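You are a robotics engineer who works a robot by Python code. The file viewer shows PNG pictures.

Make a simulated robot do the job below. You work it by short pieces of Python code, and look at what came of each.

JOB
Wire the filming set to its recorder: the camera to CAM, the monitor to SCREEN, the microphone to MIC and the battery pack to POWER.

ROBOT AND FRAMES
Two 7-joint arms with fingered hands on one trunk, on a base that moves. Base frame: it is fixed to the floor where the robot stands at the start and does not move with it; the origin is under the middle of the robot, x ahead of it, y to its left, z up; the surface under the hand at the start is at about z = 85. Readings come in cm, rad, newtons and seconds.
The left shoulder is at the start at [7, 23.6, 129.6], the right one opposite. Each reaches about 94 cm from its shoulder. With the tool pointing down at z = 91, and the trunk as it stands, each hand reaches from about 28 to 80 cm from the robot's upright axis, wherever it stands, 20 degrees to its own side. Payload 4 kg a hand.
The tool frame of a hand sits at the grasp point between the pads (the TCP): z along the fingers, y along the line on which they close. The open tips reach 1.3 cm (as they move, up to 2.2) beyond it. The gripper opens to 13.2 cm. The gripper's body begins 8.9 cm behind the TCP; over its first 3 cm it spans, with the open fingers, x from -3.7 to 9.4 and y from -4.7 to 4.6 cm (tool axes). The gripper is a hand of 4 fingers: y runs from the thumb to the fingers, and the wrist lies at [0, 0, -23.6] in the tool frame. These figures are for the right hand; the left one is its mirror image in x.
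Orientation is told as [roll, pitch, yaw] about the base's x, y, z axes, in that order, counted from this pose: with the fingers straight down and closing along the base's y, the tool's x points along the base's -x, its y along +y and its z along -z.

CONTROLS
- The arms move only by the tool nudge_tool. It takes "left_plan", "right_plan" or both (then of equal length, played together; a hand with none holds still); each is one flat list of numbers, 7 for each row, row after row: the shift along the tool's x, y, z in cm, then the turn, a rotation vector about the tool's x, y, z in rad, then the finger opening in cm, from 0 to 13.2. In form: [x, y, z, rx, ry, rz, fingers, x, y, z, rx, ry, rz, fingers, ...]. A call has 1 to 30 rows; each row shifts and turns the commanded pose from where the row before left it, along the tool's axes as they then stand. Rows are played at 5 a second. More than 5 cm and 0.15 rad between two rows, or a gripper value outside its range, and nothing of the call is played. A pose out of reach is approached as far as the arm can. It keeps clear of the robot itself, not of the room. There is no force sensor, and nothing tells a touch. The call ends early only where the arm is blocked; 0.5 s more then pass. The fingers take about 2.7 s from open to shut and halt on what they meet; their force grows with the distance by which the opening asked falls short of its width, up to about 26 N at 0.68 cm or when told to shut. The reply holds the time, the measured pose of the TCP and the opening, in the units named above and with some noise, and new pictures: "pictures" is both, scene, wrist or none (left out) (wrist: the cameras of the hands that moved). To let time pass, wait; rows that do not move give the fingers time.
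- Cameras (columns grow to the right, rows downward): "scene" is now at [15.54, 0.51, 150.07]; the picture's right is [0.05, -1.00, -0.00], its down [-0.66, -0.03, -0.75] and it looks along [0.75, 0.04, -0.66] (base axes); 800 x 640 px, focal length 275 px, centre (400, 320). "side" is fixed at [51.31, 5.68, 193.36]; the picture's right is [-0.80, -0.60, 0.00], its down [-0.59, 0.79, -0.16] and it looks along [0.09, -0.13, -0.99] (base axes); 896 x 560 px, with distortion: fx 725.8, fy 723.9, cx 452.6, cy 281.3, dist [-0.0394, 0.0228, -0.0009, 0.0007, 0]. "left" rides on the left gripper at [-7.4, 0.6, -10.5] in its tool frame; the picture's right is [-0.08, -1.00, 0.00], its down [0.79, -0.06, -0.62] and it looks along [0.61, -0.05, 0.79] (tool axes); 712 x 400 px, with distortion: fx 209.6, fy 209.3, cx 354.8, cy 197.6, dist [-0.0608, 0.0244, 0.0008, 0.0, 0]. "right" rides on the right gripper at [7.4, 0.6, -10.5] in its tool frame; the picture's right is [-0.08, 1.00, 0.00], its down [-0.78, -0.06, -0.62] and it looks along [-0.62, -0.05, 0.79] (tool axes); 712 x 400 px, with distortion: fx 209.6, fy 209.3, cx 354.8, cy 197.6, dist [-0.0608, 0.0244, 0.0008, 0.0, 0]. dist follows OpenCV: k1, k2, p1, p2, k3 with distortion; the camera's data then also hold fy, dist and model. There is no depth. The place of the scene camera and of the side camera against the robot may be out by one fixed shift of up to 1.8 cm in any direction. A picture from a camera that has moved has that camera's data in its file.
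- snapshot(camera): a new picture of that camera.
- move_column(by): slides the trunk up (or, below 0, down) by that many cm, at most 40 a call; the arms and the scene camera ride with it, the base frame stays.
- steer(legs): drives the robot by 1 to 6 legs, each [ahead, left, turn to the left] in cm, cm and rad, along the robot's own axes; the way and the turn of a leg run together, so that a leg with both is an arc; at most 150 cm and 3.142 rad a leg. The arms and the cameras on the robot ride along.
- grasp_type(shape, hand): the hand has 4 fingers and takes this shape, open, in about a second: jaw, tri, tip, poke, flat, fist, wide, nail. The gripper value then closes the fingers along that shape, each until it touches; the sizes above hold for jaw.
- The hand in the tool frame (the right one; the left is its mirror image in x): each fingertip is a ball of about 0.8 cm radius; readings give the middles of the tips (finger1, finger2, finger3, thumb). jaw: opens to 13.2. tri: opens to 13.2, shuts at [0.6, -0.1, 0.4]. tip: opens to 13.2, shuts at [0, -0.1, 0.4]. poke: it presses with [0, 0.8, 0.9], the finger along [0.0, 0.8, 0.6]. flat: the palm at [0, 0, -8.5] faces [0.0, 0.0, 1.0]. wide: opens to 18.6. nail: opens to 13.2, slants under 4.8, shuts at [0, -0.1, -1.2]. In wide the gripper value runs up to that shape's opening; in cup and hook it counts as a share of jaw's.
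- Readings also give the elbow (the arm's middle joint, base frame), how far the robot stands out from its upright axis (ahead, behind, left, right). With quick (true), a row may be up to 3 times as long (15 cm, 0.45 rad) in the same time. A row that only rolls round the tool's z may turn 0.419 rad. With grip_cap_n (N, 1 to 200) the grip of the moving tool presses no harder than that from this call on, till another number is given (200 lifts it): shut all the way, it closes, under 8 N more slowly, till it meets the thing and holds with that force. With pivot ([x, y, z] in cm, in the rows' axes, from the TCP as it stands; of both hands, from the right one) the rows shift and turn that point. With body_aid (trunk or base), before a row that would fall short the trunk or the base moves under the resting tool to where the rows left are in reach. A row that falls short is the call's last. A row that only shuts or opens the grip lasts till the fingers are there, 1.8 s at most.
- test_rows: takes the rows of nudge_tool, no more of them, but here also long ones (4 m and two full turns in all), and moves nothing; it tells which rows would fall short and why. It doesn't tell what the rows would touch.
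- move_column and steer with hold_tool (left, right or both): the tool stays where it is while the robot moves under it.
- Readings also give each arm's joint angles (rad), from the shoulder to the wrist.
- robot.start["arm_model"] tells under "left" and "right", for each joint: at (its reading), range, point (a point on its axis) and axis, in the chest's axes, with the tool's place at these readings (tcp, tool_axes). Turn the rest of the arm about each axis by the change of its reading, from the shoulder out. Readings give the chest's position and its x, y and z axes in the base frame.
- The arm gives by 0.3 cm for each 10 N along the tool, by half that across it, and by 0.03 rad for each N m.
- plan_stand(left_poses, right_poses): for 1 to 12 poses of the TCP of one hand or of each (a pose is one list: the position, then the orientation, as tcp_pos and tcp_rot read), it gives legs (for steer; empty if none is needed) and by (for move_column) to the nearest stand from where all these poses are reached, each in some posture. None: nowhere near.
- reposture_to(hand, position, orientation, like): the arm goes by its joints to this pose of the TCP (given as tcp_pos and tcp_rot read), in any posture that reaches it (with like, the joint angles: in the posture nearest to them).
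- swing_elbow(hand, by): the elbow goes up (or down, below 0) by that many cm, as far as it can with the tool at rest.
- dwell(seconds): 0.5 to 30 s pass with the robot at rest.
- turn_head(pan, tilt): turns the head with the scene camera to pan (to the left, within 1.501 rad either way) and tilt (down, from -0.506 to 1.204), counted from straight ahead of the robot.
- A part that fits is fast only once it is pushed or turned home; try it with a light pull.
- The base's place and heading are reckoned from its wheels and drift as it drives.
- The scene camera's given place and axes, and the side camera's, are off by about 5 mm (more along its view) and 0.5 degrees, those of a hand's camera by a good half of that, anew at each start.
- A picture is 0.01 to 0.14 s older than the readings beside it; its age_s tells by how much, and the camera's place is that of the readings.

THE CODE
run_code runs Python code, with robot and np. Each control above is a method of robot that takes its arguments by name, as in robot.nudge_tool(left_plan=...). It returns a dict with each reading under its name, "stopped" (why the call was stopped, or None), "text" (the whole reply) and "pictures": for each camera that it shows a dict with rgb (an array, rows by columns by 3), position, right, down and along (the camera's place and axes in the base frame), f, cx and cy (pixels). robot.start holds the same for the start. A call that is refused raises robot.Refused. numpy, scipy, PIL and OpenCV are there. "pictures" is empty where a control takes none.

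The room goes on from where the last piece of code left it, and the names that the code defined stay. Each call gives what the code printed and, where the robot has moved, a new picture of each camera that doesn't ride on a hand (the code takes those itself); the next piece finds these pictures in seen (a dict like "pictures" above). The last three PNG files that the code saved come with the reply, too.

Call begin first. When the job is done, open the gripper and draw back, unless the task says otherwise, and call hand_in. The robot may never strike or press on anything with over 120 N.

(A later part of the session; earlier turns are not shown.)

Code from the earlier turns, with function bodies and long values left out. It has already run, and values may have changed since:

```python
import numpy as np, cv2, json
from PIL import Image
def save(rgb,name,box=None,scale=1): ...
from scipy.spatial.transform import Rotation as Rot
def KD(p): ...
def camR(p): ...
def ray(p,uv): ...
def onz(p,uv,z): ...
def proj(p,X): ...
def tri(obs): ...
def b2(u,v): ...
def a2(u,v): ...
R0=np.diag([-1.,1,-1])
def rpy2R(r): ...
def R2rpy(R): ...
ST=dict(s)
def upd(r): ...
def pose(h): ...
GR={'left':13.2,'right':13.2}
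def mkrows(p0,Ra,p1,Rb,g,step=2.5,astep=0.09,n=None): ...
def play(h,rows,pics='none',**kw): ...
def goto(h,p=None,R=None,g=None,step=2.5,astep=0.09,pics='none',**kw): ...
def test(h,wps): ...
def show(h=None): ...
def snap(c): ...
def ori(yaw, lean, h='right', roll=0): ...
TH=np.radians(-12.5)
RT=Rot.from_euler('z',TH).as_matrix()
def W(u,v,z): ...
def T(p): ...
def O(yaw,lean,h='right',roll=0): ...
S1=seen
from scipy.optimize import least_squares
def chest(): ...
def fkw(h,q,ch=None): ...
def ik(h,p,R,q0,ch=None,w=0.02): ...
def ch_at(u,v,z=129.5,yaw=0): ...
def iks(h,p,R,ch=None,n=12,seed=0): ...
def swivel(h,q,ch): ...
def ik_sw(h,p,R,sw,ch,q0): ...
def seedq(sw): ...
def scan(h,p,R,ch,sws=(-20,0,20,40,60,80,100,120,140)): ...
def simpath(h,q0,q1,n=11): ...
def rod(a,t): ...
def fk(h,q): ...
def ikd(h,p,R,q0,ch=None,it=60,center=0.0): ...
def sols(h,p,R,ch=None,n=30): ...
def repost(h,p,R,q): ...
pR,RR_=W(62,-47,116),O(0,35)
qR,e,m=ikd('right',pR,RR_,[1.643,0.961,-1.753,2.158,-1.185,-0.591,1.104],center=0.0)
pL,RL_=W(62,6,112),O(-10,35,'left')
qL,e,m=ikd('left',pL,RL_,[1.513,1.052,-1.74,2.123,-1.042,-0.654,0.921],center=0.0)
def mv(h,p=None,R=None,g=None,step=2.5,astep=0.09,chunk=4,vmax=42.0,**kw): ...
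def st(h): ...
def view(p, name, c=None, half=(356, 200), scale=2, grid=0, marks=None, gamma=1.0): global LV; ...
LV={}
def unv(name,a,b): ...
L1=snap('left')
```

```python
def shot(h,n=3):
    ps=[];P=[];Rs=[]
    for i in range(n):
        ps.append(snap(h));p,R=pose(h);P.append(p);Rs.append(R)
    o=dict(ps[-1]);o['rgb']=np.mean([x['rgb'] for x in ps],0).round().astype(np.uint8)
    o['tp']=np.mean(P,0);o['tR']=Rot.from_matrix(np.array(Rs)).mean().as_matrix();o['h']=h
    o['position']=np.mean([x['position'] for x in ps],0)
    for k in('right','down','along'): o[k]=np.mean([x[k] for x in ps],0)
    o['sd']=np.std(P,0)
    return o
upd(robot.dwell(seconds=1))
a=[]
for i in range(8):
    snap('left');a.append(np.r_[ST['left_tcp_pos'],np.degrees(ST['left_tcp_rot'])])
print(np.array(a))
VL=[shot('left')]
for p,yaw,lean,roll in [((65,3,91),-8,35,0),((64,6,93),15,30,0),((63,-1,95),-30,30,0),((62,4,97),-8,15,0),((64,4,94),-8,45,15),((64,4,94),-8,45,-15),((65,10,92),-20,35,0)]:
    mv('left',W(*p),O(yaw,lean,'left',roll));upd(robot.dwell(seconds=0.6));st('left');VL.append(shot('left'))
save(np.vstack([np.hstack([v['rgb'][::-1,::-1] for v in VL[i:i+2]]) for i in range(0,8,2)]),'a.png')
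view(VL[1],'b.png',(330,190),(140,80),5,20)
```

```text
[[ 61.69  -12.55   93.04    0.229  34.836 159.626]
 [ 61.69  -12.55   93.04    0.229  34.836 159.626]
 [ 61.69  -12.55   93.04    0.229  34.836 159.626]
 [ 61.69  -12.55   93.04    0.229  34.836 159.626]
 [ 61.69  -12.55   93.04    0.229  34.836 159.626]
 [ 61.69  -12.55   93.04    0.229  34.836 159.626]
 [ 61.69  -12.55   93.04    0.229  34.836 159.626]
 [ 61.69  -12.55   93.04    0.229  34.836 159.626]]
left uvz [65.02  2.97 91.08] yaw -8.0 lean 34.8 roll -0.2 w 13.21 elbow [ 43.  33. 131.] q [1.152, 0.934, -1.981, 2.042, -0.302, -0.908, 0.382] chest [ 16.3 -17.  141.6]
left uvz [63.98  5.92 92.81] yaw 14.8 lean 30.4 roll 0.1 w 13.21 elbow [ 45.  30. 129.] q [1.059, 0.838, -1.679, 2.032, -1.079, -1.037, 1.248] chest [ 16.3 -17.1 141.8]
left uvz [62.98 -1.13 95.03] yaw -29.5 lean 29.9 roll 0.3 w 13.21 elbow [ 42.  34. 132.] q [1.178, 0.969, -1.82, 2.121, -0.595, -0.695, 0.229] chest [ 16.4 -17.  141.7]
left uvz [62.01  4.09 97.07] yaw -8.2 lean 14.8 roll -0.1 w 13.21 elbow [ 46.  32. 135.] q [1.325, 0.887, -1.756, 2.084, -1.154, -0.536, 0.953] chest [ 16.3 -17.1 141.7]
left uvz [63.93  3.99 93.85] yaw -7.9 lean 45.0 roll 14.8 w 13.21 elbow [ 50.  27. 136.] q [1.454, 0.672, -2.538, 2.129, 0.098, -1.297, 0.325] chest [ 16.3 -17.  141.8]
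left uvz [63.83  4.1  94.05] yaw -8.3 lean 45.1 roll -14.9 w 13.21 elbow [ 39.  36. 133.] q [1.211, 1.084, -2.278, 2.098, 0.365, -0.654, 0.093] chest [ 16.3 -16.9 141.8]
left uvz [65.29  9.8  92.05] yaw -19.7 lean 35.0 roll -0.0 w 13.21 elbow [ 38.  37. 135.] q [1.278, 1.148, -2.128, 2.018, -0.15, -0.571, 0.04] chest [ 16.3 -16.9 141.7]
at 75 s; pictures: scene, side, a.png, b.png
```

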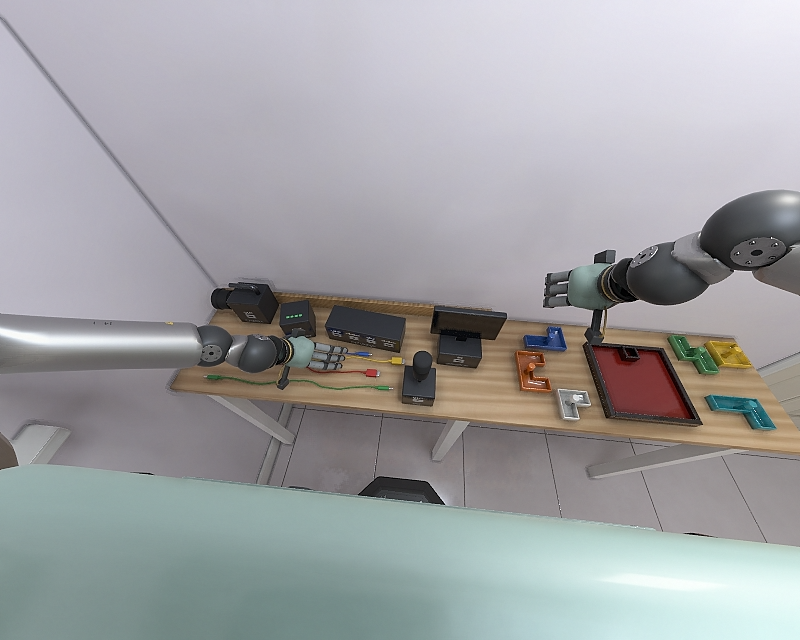

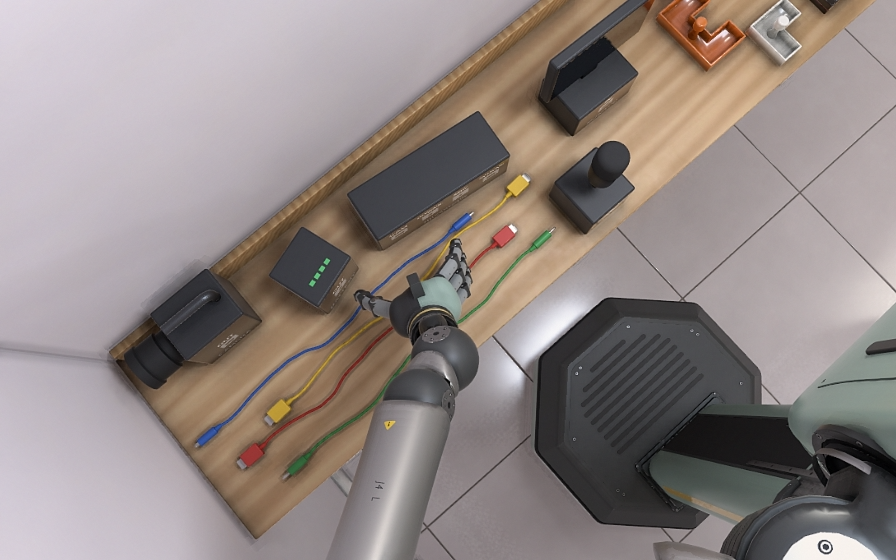

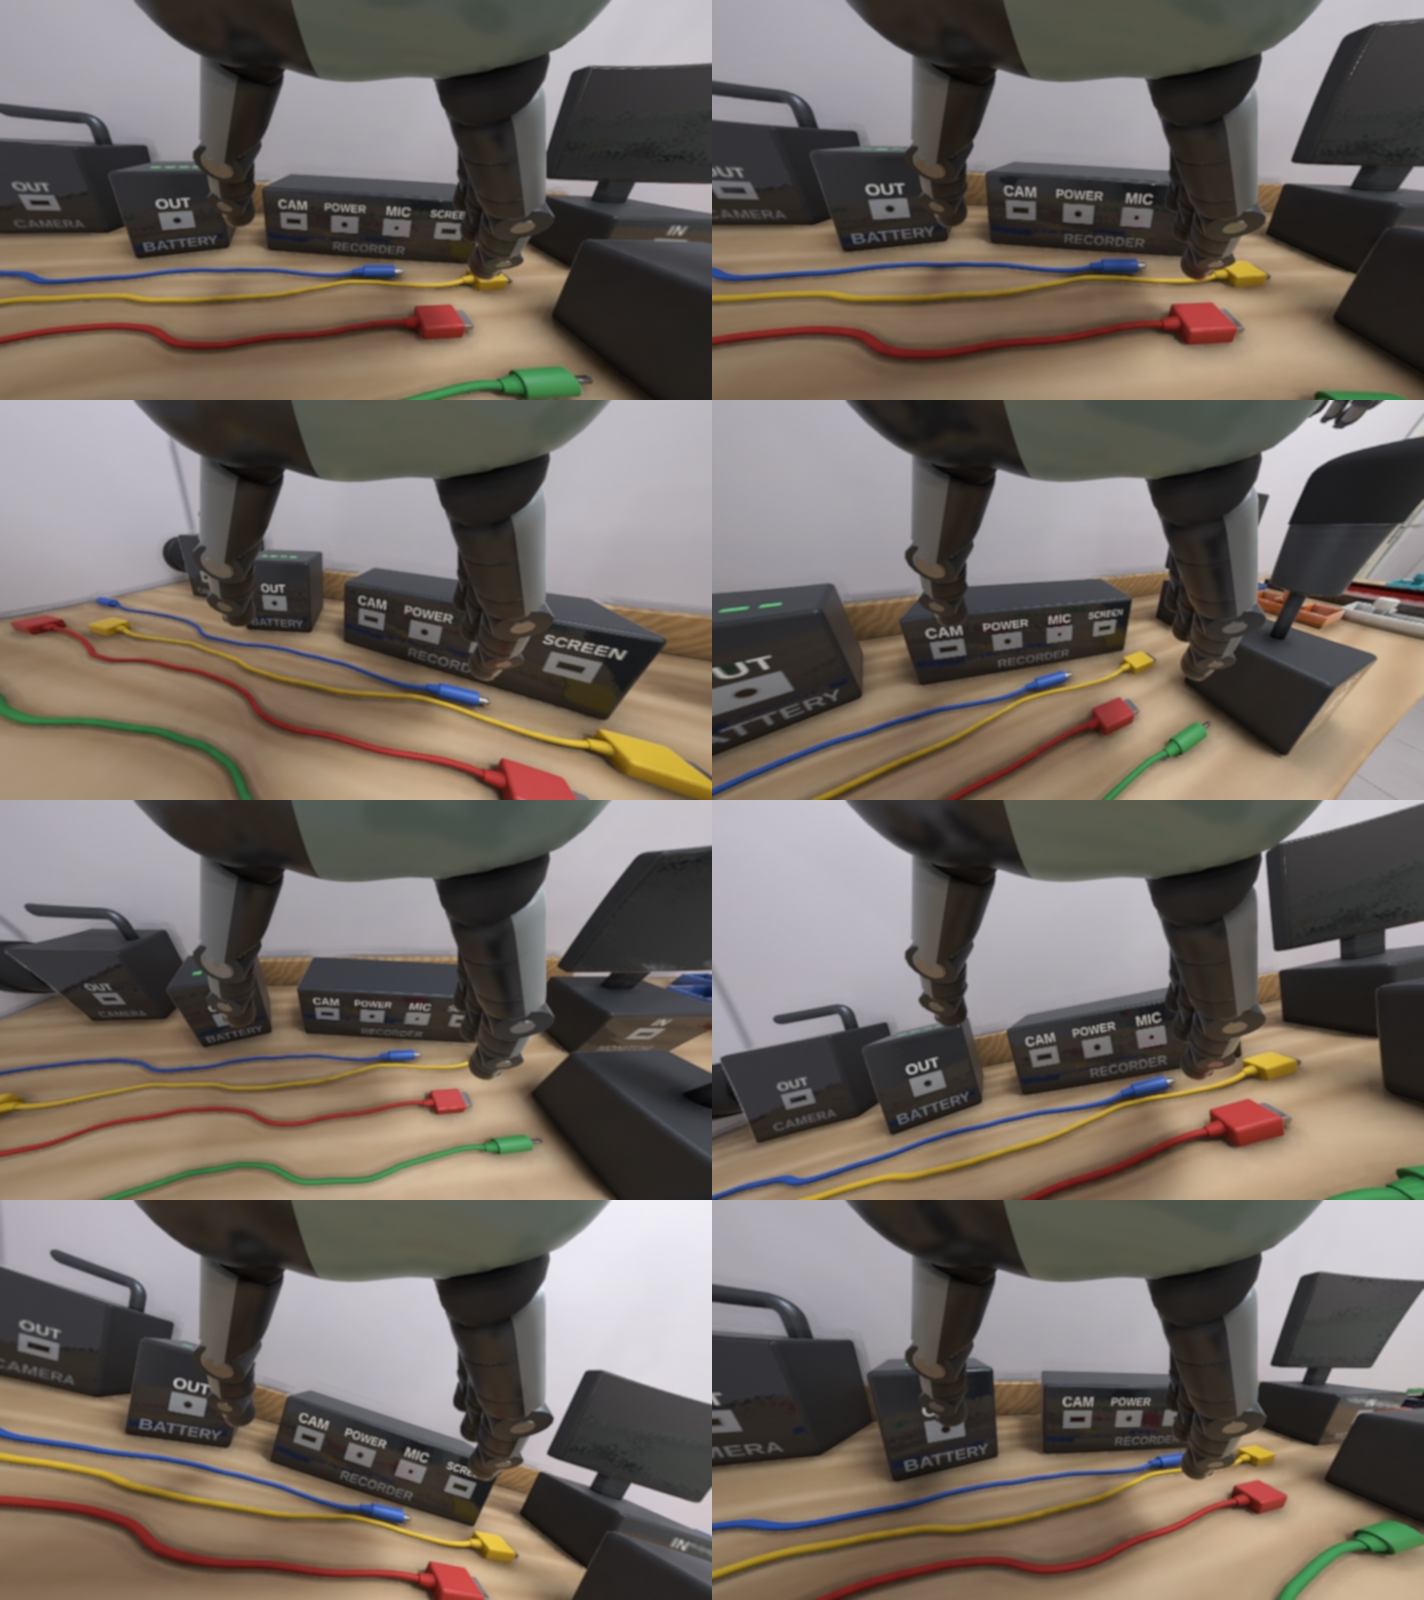

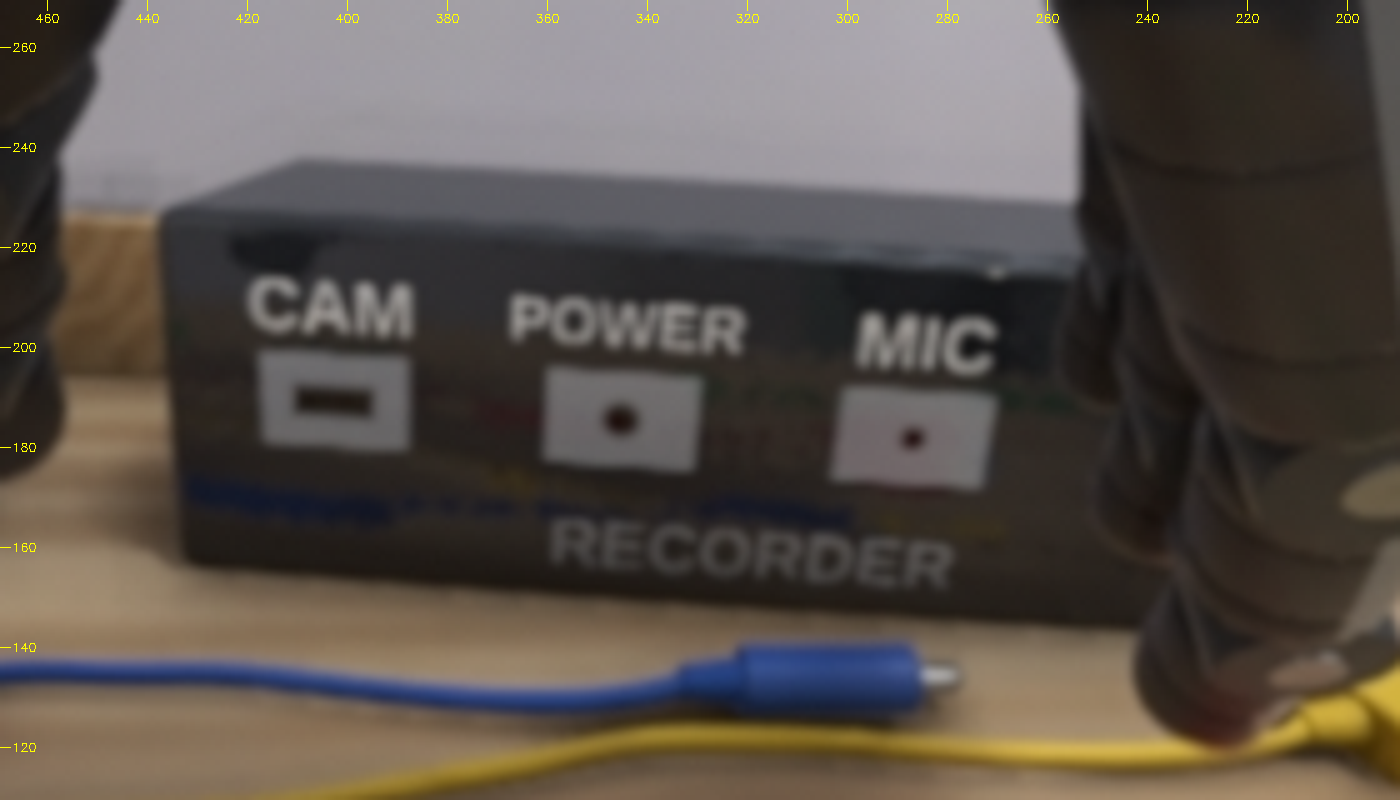

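```python
r=robot.snapshot(camera='left');print(r.keys(),r['text'])
a=[];b=[];ims=[]
for i in range(10):
    upd(robot.dwell(seconds=0.5));p=snap('left');ims.append(p['rgb'])
    a.append(np.r_[ST['left_tcp_pos'],np.degrees(ST['left_tcp_rot']),ST['chest position'],ST['left_joint angles']]);b.append(np.r_[p['position'],p['along'],p['right']])
print(np.array(a));np.set_printoptions(precision=4);print(np.array(b));np.set_printoptions(precision=3)
g=[cv2.cvtColor(x,cv2.COLOR_RGB2GRAY)[140:230,260:400].astype(np.float32) for x in ims]
print([np.round(cv2.findTransformECC(g[0],x,np.eye(2,3,dtype=np.float32),cv2.MOTION_TRANSLATION)[1][:,2],2) for x in g[1:]], np.std(g[1]-g[0]))
```

```text
dict_keys(['stopped', 'text', 'taken', 'pictures']) taken
[[ 65.86   -4.57   92.07    0.057  34.95  147.823  12.25  -20.03  141.69    1.278   1.148  -2.128   2.018  -0.15   -0.571   0.04 ]
 [ 65.86   -4.57   92.07    0.057  34.95  147.823  12.25  -20.03  141.69    1.278   1.148  -2.128   2.018  -0.15   -0.571   0.04 ]
 [ 65.86   -4.57   92.06    0.057  34.95  147.823  12.25  -20.03  141.69    1.278   1.148  -2.128   2.018  -0.15   -0.571   0.04 ]
 [ 65.86   -4.57   92.07    0.057  34.95  147.823  12.25  -20.03  141.69    1.278   1.148  -2.128   2.018  -0.15   -0.571   0.04 ]
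 [ 65.86   -4.57   92.07    0.057  34.95  147.823  12.25  -20.03  141.69    1.278   1.148  -2.128   2.018  -0.15   -0.571   0.04 ]
 [ 65.86   -4.57   92.07    0.057  34.95  147.823  12.25  -20.03  141.69    1.278   1.148  -2.128   2.018  -0.15   -0.571   0.04 ]
 [ 65.86   -4.57   92.07    0.057  34.95  147.823  12.25  -20.03  141.69    1.278   1.148  -2.128   2.018  -0.15   -0.571   0.04 ]
 [ 65.86   -4.57   92.07    0.057  34.95  147.823  12.25  -20.03  141.69    1.278   1.148  -2.128   2.018  -0.15   -0.571   0.04 ]
 [ 65.86   -4.57   92.07    0.057  34.95  147.823  12.25  -20.03  141.69    1.278   1.148  -2.128   2.018  -0.15   -0.571   0.04 ]
 [ 65.86   -4.57   92.07    0.057  34.95  147.823  12.25  -20.03  141.69    1.278   1.148  -2.128   2.018  -0.15   -0.571   0.04 ]]
[[55.36    1.52   96.16    0.8319 -0.4713 -0.2929  0.48    0.8761 -0.0464]
 [55.36    1.52   96.15    0.8319 -0.4712 -0.2929  0.4799  0.8761 -0.0464]
 [55.36    1.53   96.15    0.8319 -0.4712 -0.293   0.4799  0.8761 -0.0464]
 [55.36    1.53   96.15    0.8319 -0.4712 -0.293   0.4799  0.8762 -0.0464]
 [55.36    1.53   96.15    0.8319 -0.4712 -0.293   0.4799  0.8762 -0.0464]
 [55.36    1.53   96.15    0.8319 -0.4712 -0.293   0.4799  0.8762 -0.0464]
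 [55.36    1.53   96.15    0.8319 -0.4712 -0.293   0.4799  0.8761 -0.0464]
 [55.36    1.53   96.15    0.8319 -0.4712 -0.293   0.4799  0.8761 -0.0464]
 [55.36    1.53   96.15    0.8319 -0.4712 -0.293   0.4799  0.8761 -0.0464]
 [55.36    1.53   96.15    0.8319 -0.4712 -0.293   0.4799  0.8761 -0.0464]]
[array([-0.  ,  0.02], dtype=float32), array([-0.02,  0.04], dtype=float32), array([-0.01,  0.02], dtype=float32), array([-0.02,  0.02], dtype=float32), array([-0.02,  0.02], dtype=float32), array([-0.02,  0.02], dtype=float32), array([-0.02,  0.03], dtype=float32), array([-0.02,  0.02], dtype=float32), array([-0.02,  0.02], dtype=float32)] 1.6799628
at 80 s; pictures: scene, side
```

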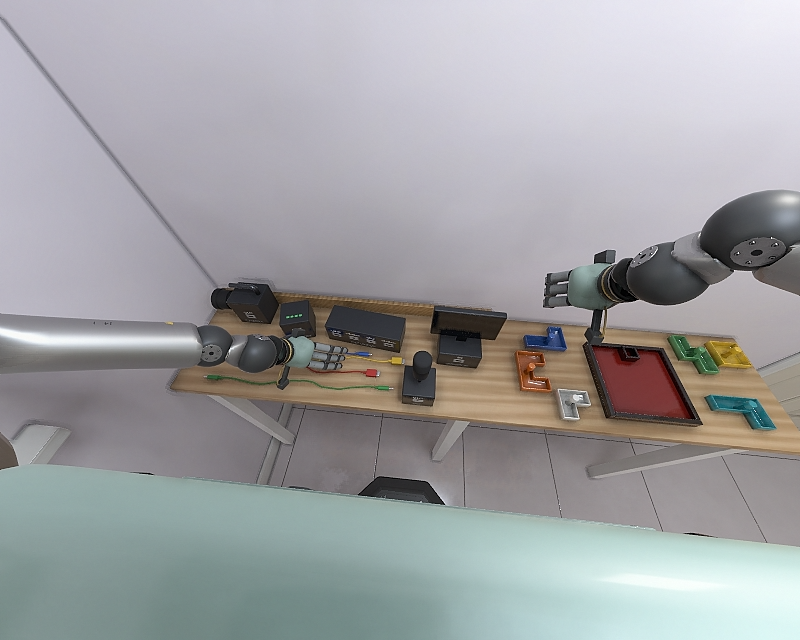

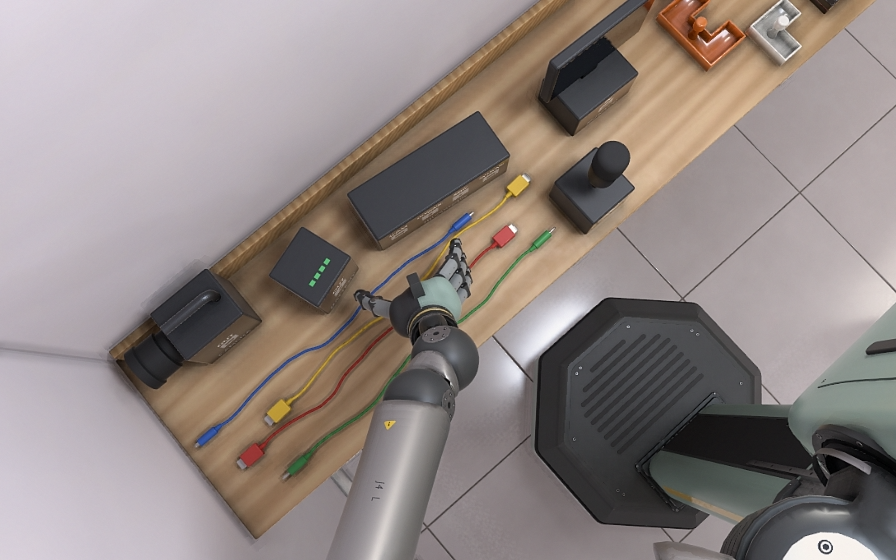

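```python
from scipy.ndimage import map_coordinates, gaussian_filter1d
clk=[dict(CAM=(293,221),POWER=(344,225),MIC=(396,228),SCREEN=(448,231),BAT=(176,220),CAMERA=(40,203)),
dict(CAM=(308,210),POWER=(366,214),MIC=(424,218),BAT=(177,209),CAMERA=(27,202)),
dict(CAM=(371,219),POWER=(424,232),SCREEN=(573,267),BAT=(274,203)),
dict(CAM=(235,249),POWER=(295,241),MIC=(347,234),SCREEN=(392,228),BAT=(35,292)),
dict(CAM=(326,213),POWER=(371,216),MIC=(417,218),CAMERA=(109,198),MON=(640,235)),
dict(CAM=(332,256),POWER=(385,247),MIC=(439,237),BAT=(215,283),CAMERA=(86,298)),
dict(CAM=(309,239),POWER=(359,255),MIC=(410,271),SCREEN=(460,287),BAT=(187,205),CAMERA=(39,147)),
dict(CAM=(365,219),POWER=(417,218),BAT=(233,229))]
SK={}
for n,yw in [('CAM',-8),('POWER',-8),('MIC',-8),('SCREEN',-8),('BAT',16),('CAMERA',0)]:
    X,res=tri([(VL[i],(711-c[n][0],399-c[n][1])) for i,c in enumerate(clk) if n in c])
    print(n,T(X),np.round(res,1).tolist());SK[n]=(X,np.radians(yw)+TH)
BZ=[3.0,2.0]
def skframe(yaw): return np.array([np.cos(yaw),np.sin(yaw),0]),np.array([-np.sin(yaw),np.cos(yaw),0]),np.array([0,0,1.])
def bcorn(X,yaw,bz=None):
    bz=bz or BZ;n,l,z=skframe(yaw)
    return np.array([X+a*bz[0]/2*l+b*bz[1]/2*z for a,b in[(1,1),(-1,1),(-1,-1),(1,-1)]])
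def gray(p): return p['rgb'].astype(float).mean(2)
def undist(p,uv):
    K,D=KD(p);return cv2.undistortPointsIter(np.array(uv,float).reshape(-1,1,2),K,D,None,K,(3,50,1e-9)).reshape(-1,2)
def redist(p,uv):
    K,D=KD(p);x=np.c_[np.array(uv).reshape(-1,2),np.ones(np.size(uv)//2)]@np.linalg.inv(K).T
    return cv2.projectPoints(x,np.zeros(3),np.zeros(3),K,D)[0].reshape(-1,2)
def fitquad(p,c,rng=3.0,it=3):
    g=gray(p);c=np.array(c,float);q=0
    for k in range(it):
        cu=undist(p,c);lines=[];q=[]
        for i in range(4):
            a,b=cu[i],cu[(i+1)%4];d=(b-a)/np.linalg.norm(b-a);nn=np.array([-d[1],d[0]])
            if nn@(a-cu.mean(0))<0: nn=-nn
            ss=np.arange(-rng-1,rng+1.01,.1);pts=[]
            for t in np.linspace(.15,.85,12):
                xy=redist(p,a+(b-a)*t+ss[:,None]*nn)
                pr=map_coordinates(g,[xy[:,1],xy[:,0]],order=1,mode='nearest')
                gr=-gaussian_filter1d(pr,6,order=1);j=10+np.argmax(gr[10:-10]);w=np.clip(gr-0.5*gr[j],0,None)*(abs(ss-ss[j])<1.6)
                pts.append(a+(b-a)*t+nn*(w@ss)/max(w.sum(),1e-9))
            pts=np.array(pts);vx,vy,x0,y0=cv2.fitLine(pts.astype(np.float32),cv2.DIST_HUBER,0,.001,.001).ravel()
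            lines.append(np.array([vy,-vx,vx*y0-vy*x0]));q.append(np.std(np.c_[pts,np.ones(12)]@lines[-1]))
        cc=np.array([np.cross(lines[i-1],lines[i]) for i in range(4)]);c=redist(p,cc[:,:2]/cc[:,2:]);rng=1.5
    return c,max(q)
OB=[];tiles=[]
for i,c in enumerate(clk):
    for n in c:
        if n not in SK: continue
        X,yw=SK[n];c0=proj(VL[i],bcorn(X,yw));c0+=np.array([711-c[n][0],399-c[n][1]])-proj(VL[i],X)
        cc,q=fitquad(VL[i],c0)
        OB.append((VL[i],n,cc,q));t=view(VL[i],None,cc.mean(0),(32,22),3,marks=[(np.r_[cc,cc[:1]],(0,255,0))]);cv2.putText(t,'%d %s %.2f'%(len(OB)-1,n,q),(2,12),0,.4,(255,255,0));tiles.append(t)
while len(tiles)%7: tiles.append(tiles[0]*0)
save(np.vstack([np.hstack(tiles[i:i+7]) for i in range(0,len(tiles),7)]),'a.png')
```

```text
CAM [71.916  6.9   88.525] [[-0.0, 0.3], [0.4, -0.6], [1.2, -0.1], [-1.5, 0.8], [-0.8, -0.2], [-1.2, -0.5], [1.8, 0.8], [-0.1, 0.9]]
POWER [71.146  1.508 88.532] [[0.3, 0.6], [0.9, -0.4], [1.0, -0.3], [-0.6, 0.2], [-0.4, 0.1], [-1.4, 0.1], [0.5, -0.3], [0.1, 0.5]]
MIC [70.499 -3.887 88.512] [[0.4, 0.3], [0.6, 0.0], [-0.3, 0.4], [0.7, -0.1], [-1.8, 0.6], [0.6, -0.5]]
SCREEN [69.656 -9.273 88.597] [[-0.3, 0.3], [3.9, -0.5], [-1.0, 0.8], [-0.3, -0.1]]
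BAT [71.364 18.544 88.604] [[-0.8, 0.2], [0.5, -0.1], [0.6, 0.1], [-0.1, -0.1], [-1.2, -0.5], [1.0, 0.2], [-0.2, 1.0]]
CAMERA [76.513 36.473 88.203] [[-2.4, -0.8], [4.1, 9.3], [-0.3, -0.9], [-1.4, -3.2], [2.8, -2.8]]
at 80 s; pictures: a.png
```

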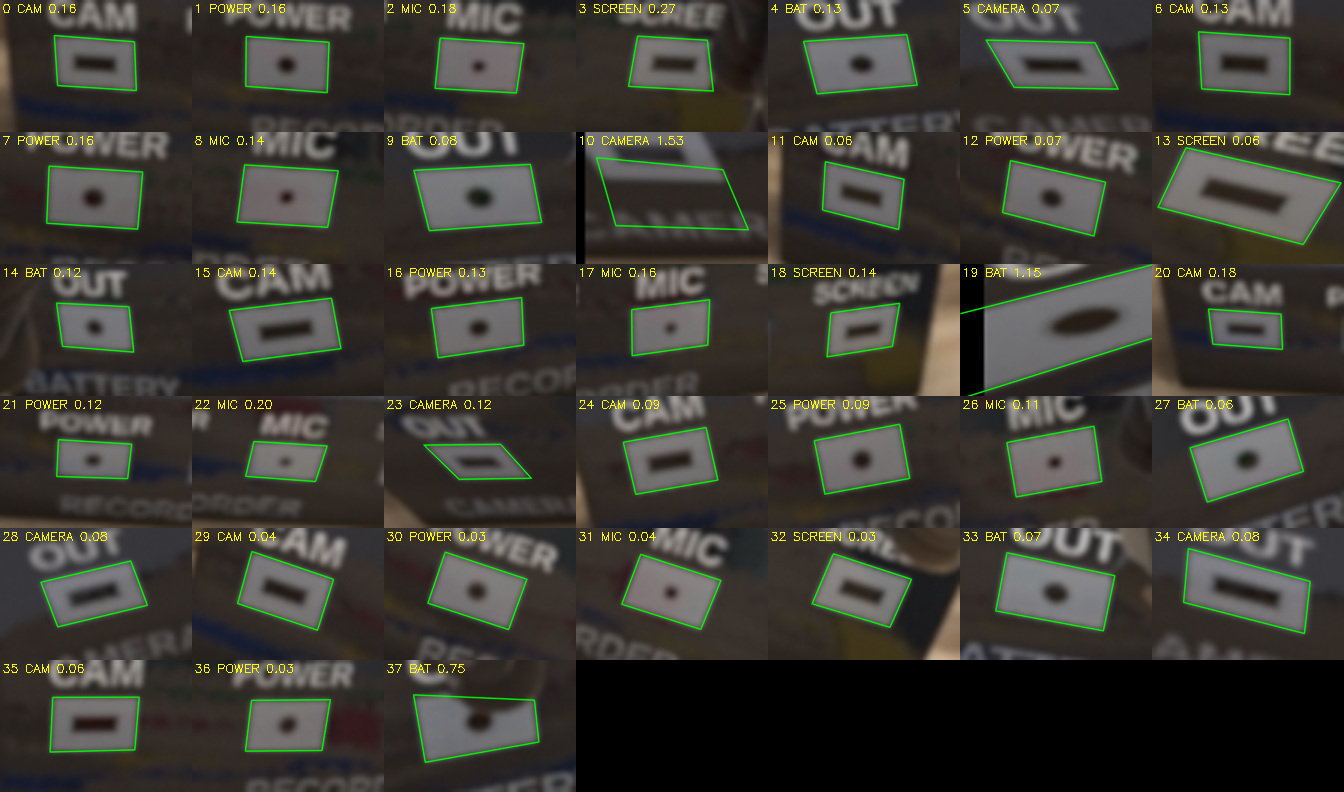

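```python
OBL=[o for i,o in enumerate(OB) if i not in(3,10,19,37)]
CAL={'left':np.zeros(6),'right':np.zeros(6)}
def corr(p,c=None):
    if p.get('corr'): return p
    c=CAL[p['h']] if c is None else c
    R=camR(p);o=dict(p);o['position']=np.array(p['position'])+R@c[:3];R=R@cv2.Rodrigues(np.array(c[3:6],float))[0]
    o['right'],o['down'],o['along']=R.T;o['corr']=True;return o
def bundle(obs,names,hands,pv=False):
    views=[]
    for o in obs:
        if not any(o[0] is v for v in views): views.append(o[0])
    def unpack(x):
        cal={h:x[6*i:6*i+6] for i,h in enumerate(hands)};k=6*len(hands)
        sk={n:(x[k+4*i:k+4*i+3],x[k+4*i+3]) for i,n in enumerate(names)};k+=4*len(names)
        return cal,sk,x[k:k+3],x[k+3:].reshape(-1,6)
    def f(x):
        cal,sk,bz,dv=unpack(x);r=[]
        vs=[corr(v,cal.get(v['h'],CAL[v['h']])+(dv[i] if pv else 0)) for i,v in enumerate(views)]
        for v,n,cc,q in obs:
            vv=vs[[v is w for w in views].index(True)]
            c=proj(vv,bcorn(*sk[n],list(bz[:2])));m=c.mean(0)
            c=c+bz[2]*(c-m)/np.linalg.norm(c-m,axis=1,keepdims=True)
            r.append((c-cc).ravel()/0.2)
        for h in hands: r.append(cal[h]/np.array([.3,.3,.3,.006,.006,.006]))
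        if pv: r.append((dv/np.array([.03,.03,.03,.002,.002,.002])).ravel())
        return np.concatenate(r)
    x0=np.r_[np.concatenate([CAL[h] for h in hands]) if hands else [],np.concatenate([np.r_[SK[n][0],SK[n][1]] for n in names]),BZ,0,np.zeros(6*len(views) if pv else 0)]
    r=least_squares(f,x0,x_scale='jac',loss='soft_l1');cal,sk,bz,dv=unpack(r.x)
    sdv=np.sqrt(np.diag(np.linalg.pinv(r.jac.T@r.jac)))
    res=r.fun[:8*len(obs)].reshape(-1,4,2)*.2
    print('rms',res.std(),'bz',bz,'cal',cal,'sd',sdv[:6*len(hands)])
    for n in names: print(n,T(sk[n][0]),'%.1f'%np.degrees(sk[n][1]-TH))
    for i,v in enumerate(views): print(i,np.mean([res[j].mean(0) for j,o in enumerate(obs) if o[0] is v],0),dv[i] if pv else '')
    return cal,sk,bz
cal,sk,bz=bundle(OBL,list(SK),['left'])
cal,sk,bz=bundle(OBL,list(SK),['left'],True)
for v in VL: print(v['tR'].T@(v['position']-v['tp']), Rot.from_matrix(v['tR'].T@camR(v)).as_rotvec())
```

```text
rms 0.4265129361973879 bz [2.878 1.885 0.044] cal {'left': array([ 0.156,  0.322, -0.02 , -0.002, -0.002, -0.003])} sd [0.031 0.035 0.018 0.001 0.001 0.001]
CAM [72.041  6.992 88.873] -7.5
POWER [71.371  1.587 88.864] -7.2
MIC [70.593 -3.779 88.896] -7.7
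SCREEN [70.142 -9.387 88.798] -7.9
BAT [71.544 18.681 88.927] 16.4
CAMERA [75.858 35.606 89.   ] -1.0
0 [0.013 0.426] 
1 [ 0.473 -0.445] 
2 [ 0.219 -0.156] 
3 [0.023 0.474] 
4 [0.324 0.024] 
5 [-0.446 -0.214] 
6 [-0.171 -0.045] 
7 [-0.128  1.037] 
rms 0.10889950818212082 bz [2.821 1.857 0.333] cal {'left': array([ 0.015,  0.375, -0.048,  0.001,  0.002, -0.004])} sd [0.076 0.083 0.093 0.002 0.003 0.002]
CAM [71.949  6.921 88.892] -7.4
POWER [71.281  1.528 88.889] -7.1
MIC [70.601 -3.869 88.89 ] -7.3
SCREEN [69.837 -9.212 88.935] -7.0
BAT [71.443 18.589 88.912] 16.7
CAMERA [76.    35.857 88.868] -0.2
0 [0.008 0.003] [ 0.039  0.004  0.044 -0.    -0.001  0.002]
1 [ 0.005 -0.004] [ 0.019 -0.024 -0.002  0.002  0.001  0.001]
2 [ 0.001 -0.012] [ 0.004 -0.031  0.03   0.001  0.002  0.003]
3 [-0.004  0.003] [ 0.002  0.012 -0.002 -0.002 -0.     0.   ]
4 [ 0.007 -0.007] [-0.027  0.005 -0.044 -0.     0.001 -0.001]
5 [-0.004 -0.   ] [-0.024  0.009 -0.024  0.    -0.001 -0.002]
6 [-0.  0.] [ 0.002 -0.003  0.006  0.001 -0.    -0.001]
7 [-0.005  0.016] [-0.009  0.021 -0.004 -0.003 -0.001 -0.001]
[ -7.401   0.653 -10.497] [-0.502  0.544 -1.582]
[ -7.364   0.623 -10.459] [-0.502  0.544 -1.581]
[ -7.354   0.586 -10.58 ] [-0.505  0.544 -1.582]
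[ -7.444   0.547 -10.421] [-0.504  0.543 -1.583]
[ -7.416   0.439 -10.355] [-0.507  0.544 -1.579]
[ -7.469   0.516 -10.386] [-0.505  0.546 -1.579]
[ -7.349   0.485 -10.402] [-0.505  0.546 -1.58 ]
[ -7.6     0.447 -10.301] [-0.507  0.543 -1.581]
at 80 s; pictures: none, as the robot has not moved
```

```python
CAL['left']=cal['left'];SK.update(sk);BZ=[2.82,1.86]
mv('left',W(64,12,104),O(-10,35,'left'));st('left')
upd(robot.grasp_type(shape='jaw',hand='right'));goto('right',g=13.2)
st('right')
print(test('right',[(W(60,-36,104),O(0,35)),(W(61,-34,95),O(0,35)),(W(57,-34,98),O(0,35)),(W(46,-30,95),O(15,35)),(W(47,-19,93),O(0,35))]))
```

```text
left uvz [ 64.07  12.19 103.85] yaw -10.3 lean 35.0 roll 0.1 w 13.21 elbow [ 33.  40. 140.] q [1.55, 1.337, -2.019, 2.306, -0.641, -0.663, 0.449] chest [ 16.3 -16.8 141.5]
right uvz [ 70.26 -46.76 116.02] yaw -0.1 lean 34.8 roll 0.0 w 10.85 elbow [ 38. -72. 143.] q [1.684, 1.213, -1.649, 2.267, -1.244, -0.478, 0.99] chest [ 16.3 -16.8 141.5]
every row is in reach
right fingertips at the last pose, as now bent (base frame): [[41.5, -21.8, 91.3], [43.4, -22.3, 92.5], [45.2, -22.7, 93.9], [40.4, -35.5, 92.6]]
at 84 s; pictures: scene, side
```

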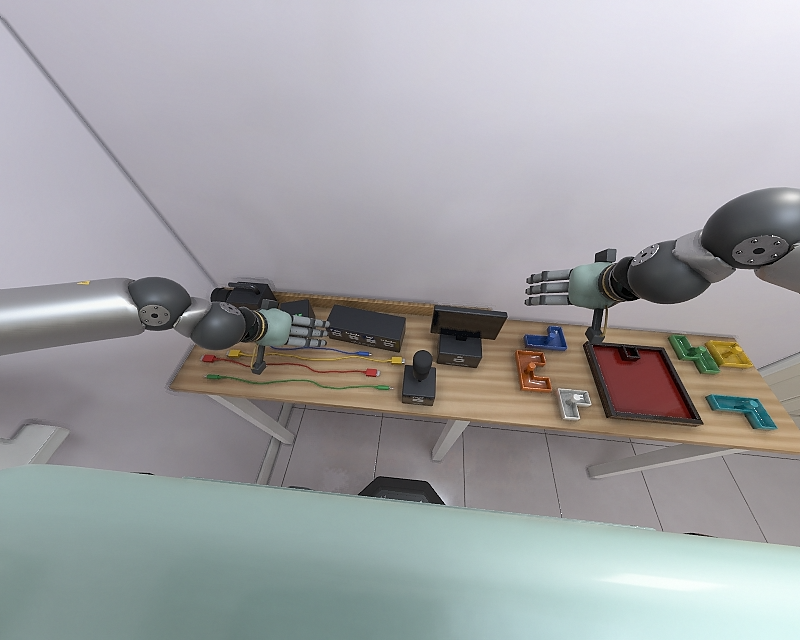

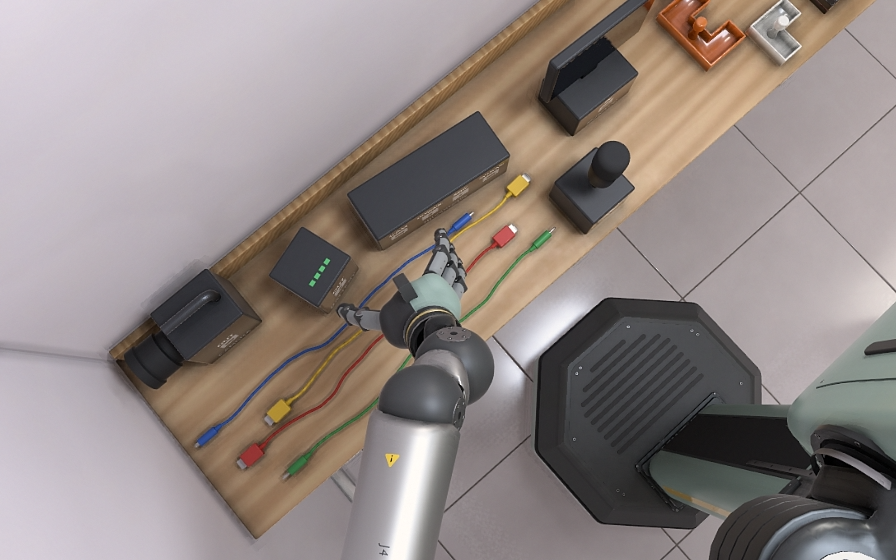

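```python
VR=[]
def look(h,p,yaw,lean,roll=0,L=None,**kw):
    mv(h,W(*p),O(yaw,lean,h,roll),**kw);upd(robot.dwell(seconds=0.5));st(h);v=shot(h,2)
    if L is not None: L.append(v)
    return v
def mont(vs,name):
    ims=[v['rgb'][::-1,::-1] for v in vs]
    if len(ims)%2: ims.append(ims[0]*0)
    save(np.vstack([np.hstack(ims[i:i+2]) for i in range(0,len(ims),2)]),name)
look('right',(60,-36,104),0,35,0,VR)
look('right',(62,-34,93),0,35,0,VR)
look('right',(58,-34,97),0,20,0,VR)
look('right',(47,-31,95),20,35,0,VR)
look('right',(47,-19,93),0,35,0,VR)
look('right',(49,-17,91),0,45,0,VR)
mont(VR,'a.png')
```

```text
right uvz [ 59.69 -35.95 104.05] yaw 0.1 lean 35.0 roll 0.0 w 13.17 elbow [ 50. -62. 139.] q [1.527, 0.766, -2.007, 2.433, -1.33, -0.983, 1.658] chest [ 16.3 -16.8 141.9]
right uvz [ 62.11 -34.04  92.9 ] yaw 0.1 lean 35.0 roll 0.0 w 13.17 elbow [ 50. -61. 134.] q [1.344, 0.731, -2.162, 2.133, -0.649, -1.093, 1.044] chest [ 16.2 -16.8 141.5]
right uvz [ 57.99 -33.86  96.95] yaw -0.0 lean 20.1 roll -0.2 w 13.17 elbow [ 51. -61. 136.] q [1.41, 0.717, -1.962, 2.227, -1.196, -0.747, 1.45] chest [ 16.3 -16.7 141.6]
OFF by 3.3071351927930306 0.11800309250661664 time_s: 91.7
left_tcp_pos: [65.33, -1.84, 103.76]
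left_tcp_rot: [0.0, 0.61, 2.743]
left_width: 13.21
left_shape: jaw
left_fingertips: [[-2.27, 7.4, 0.4], [0.03, 7.46, 0.5], [2.32, 7.31, 0.53], [-0.01, -7.55, 0.46]]
left_joint angles: [1.543, 1.335, -2.023, 2.3, -0.628, -0.665, 0.44]
left_elbow: [41.
right uvz [ 50.09 -31.99  95.68] yaw 14.8 lean 30.8 roll 0.7 w 13.17 elbow [ 46. -65. 134.] q [1.342, 0.864, -2.368, 2.435, -0.199, -1.201, 0.478] chest [ 16.2 -16.9 141.8]
right uvz [ 46.97 -18.81  92.9 ] yaw -0.0 lean 35.1 roll -0.2 w 13.17 elbow [ 42. -53. 116.] q [0.661, 0.461, -1.799, 2.18, -0.344, -1.735, 0.55] chest [ 16.2 -16.8 141.9]
right uvz [ 49.11 -17.07  90.93] yaw 0.1 lean 45.0 roll 0.0 w 13.17 elbow [ 48. -47. 119.] q [0.845, 0.286, -2.053, 2.033, -0.412, -1.772, 0.873] chest [ 16.3 -16.8 141.9]
at 96 s; pictures: scene, side, a.png
```

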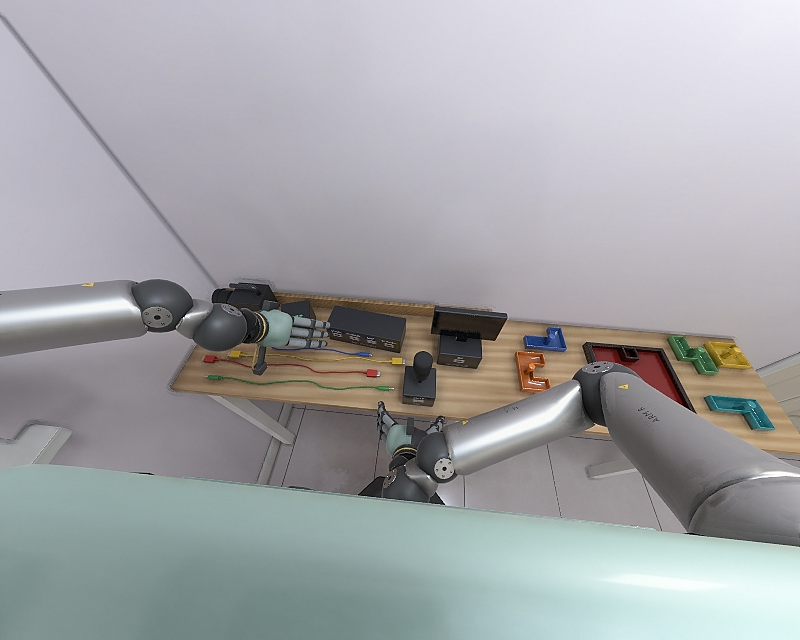

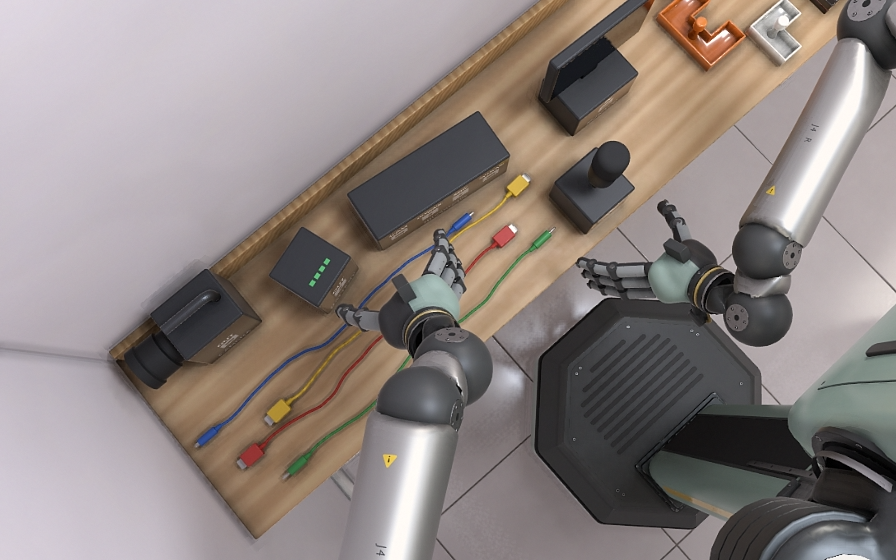

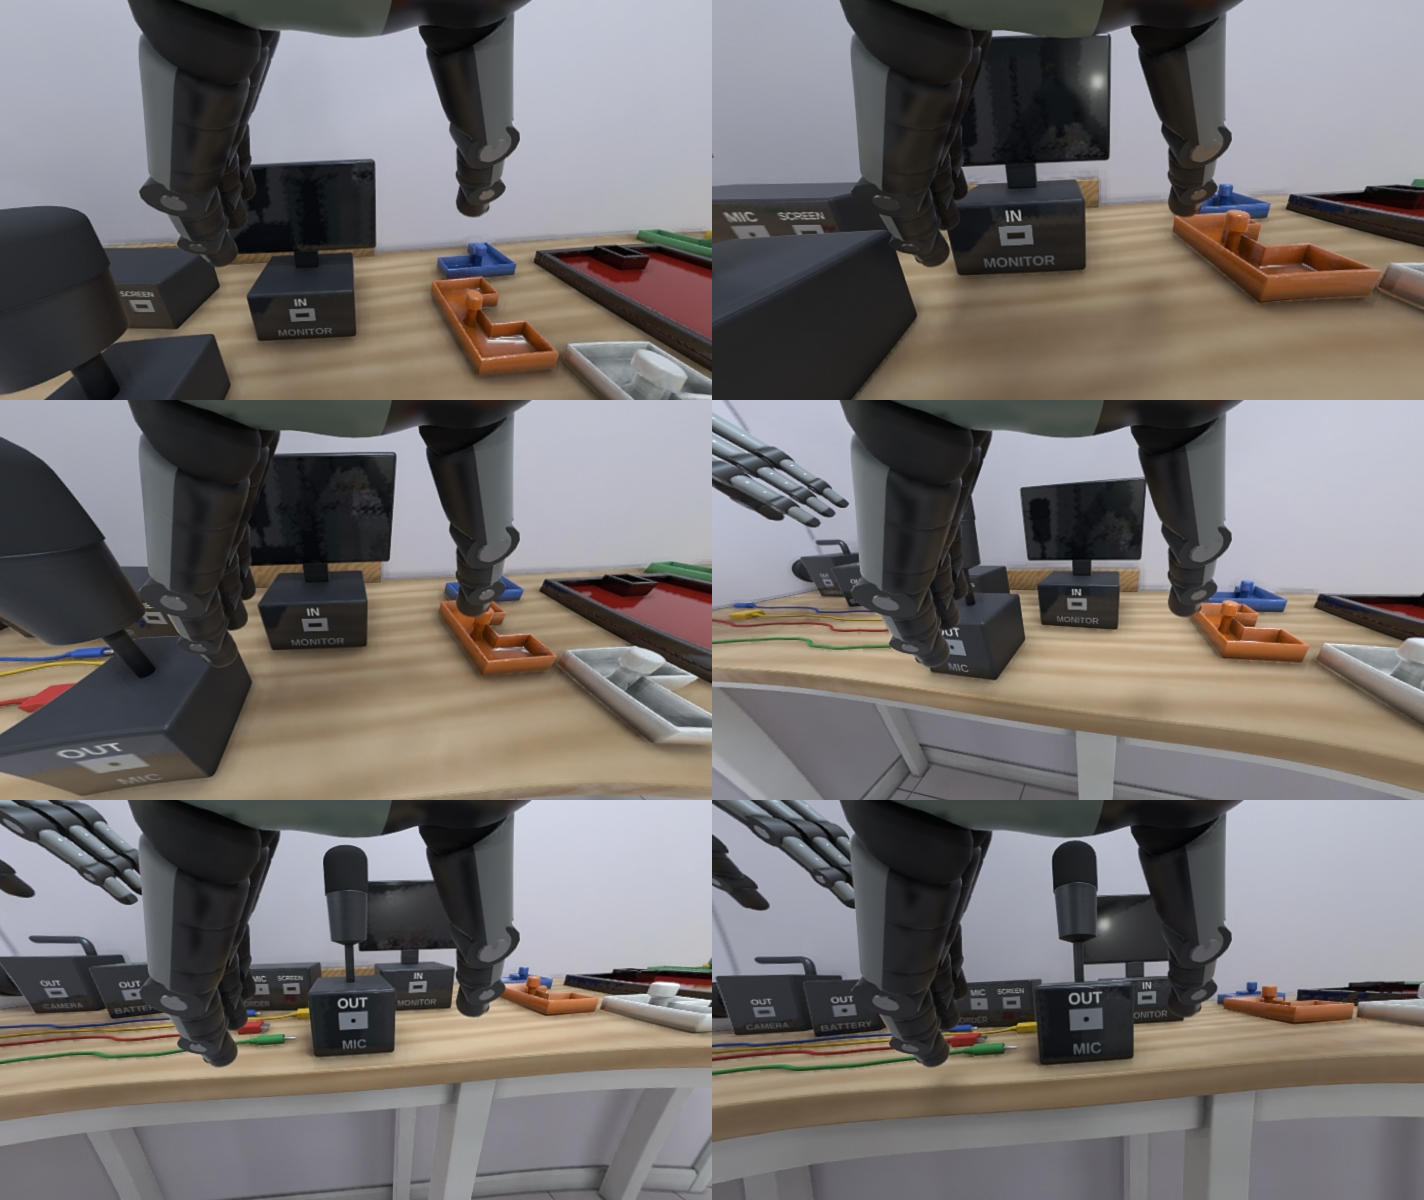

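```python
def mv(h,p=None,R=None,g=None,step=2.5,astep=0.09,chunk=4,vmax=42.0,tol=0.6,**kw):
    p0,Ra=pose(h)
    p=p0 if p is None else np.array(p,float); R=Ra if R is None else R
    if g is not None: GR[h]=g
    rows=mkrows(p0,Ra,p,R,GR[h],step,astep)
    if h=='right': chunk=30
    for i in range(0,len(rows),chunk):
        r=play(h,rows[i:i+chunk],'none',**kw)
        if r.get('stopped') or 'short' in r['text']: print(r['text'][-700:]); raise RuntimeError('stopped or short')
        if h=='left' and T(ST['left_elbow'])[1]>vmax: raise RuntimeError('elbow near wall %s'%T(ST['left_elbow']))
    p1,R1=pose(h)
    e=np.linalg.norm(p1-p);a=np.linalg.norm(Rot.from_matrix(R1.T@R).as_rotvec())
    if e>tol or a>0.04: print(r['text'][-700:]);raise RuntimeError('OFF by %.2f %.3f'%(e,a))
    return r
d=np.abs(seen['side']['rgb'].astype(int)-S1['side']['rgb'].astype(int)).mean(2)
save(np.hstack([S1['side']['rgb'][120:240,540:650],seen['side']['rgb'][120:240,540:650],np.repeat((d[120:240,540:650]*4).clip(0,255).astype(np.uint8)[...,None],3,2)]),'b.png',None,3)
mv('left',W(70,13,112),O(-5,35,'left'),g=3.0);st('left')
print(test('right',[(W(48,-8,93),O(0,35)),(W(56,-3,95),O(0,25)),(W(63,-2,93),O(-8,35)),(W(60,-2,94),O(-8,15)),(W(62,-2,95),O(-30,35))]))
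```

```text
left uvz [ 69.82  12.96 112.07] yaw -5.0 lean 34.8 roll 0.1 w 3.17 elbow [ 37.  39. 143.] q [1.717, 1.229, -1.859, 2.238, -1.004, -0.517, 0.778] chest [ 16.2 -16.8 141.9]
right hand would fall short: row 4 (row 4: the arm would meet the robot's body; short by 0.8 cm and 0.087 rad; another posture of the arm reaches the last pose; with body_aid the robot looks for a place from which the rows are in reach)
right fingertips at the last pose, as now bent (base frame): [[63.8, -8.8, 93.4], [65.2, -10.1, 94.7], [66.6, -11.4, 96.0], [55.1, -21.0, 94.8]]
at 99 s; pictures: scene, side, b.png
```

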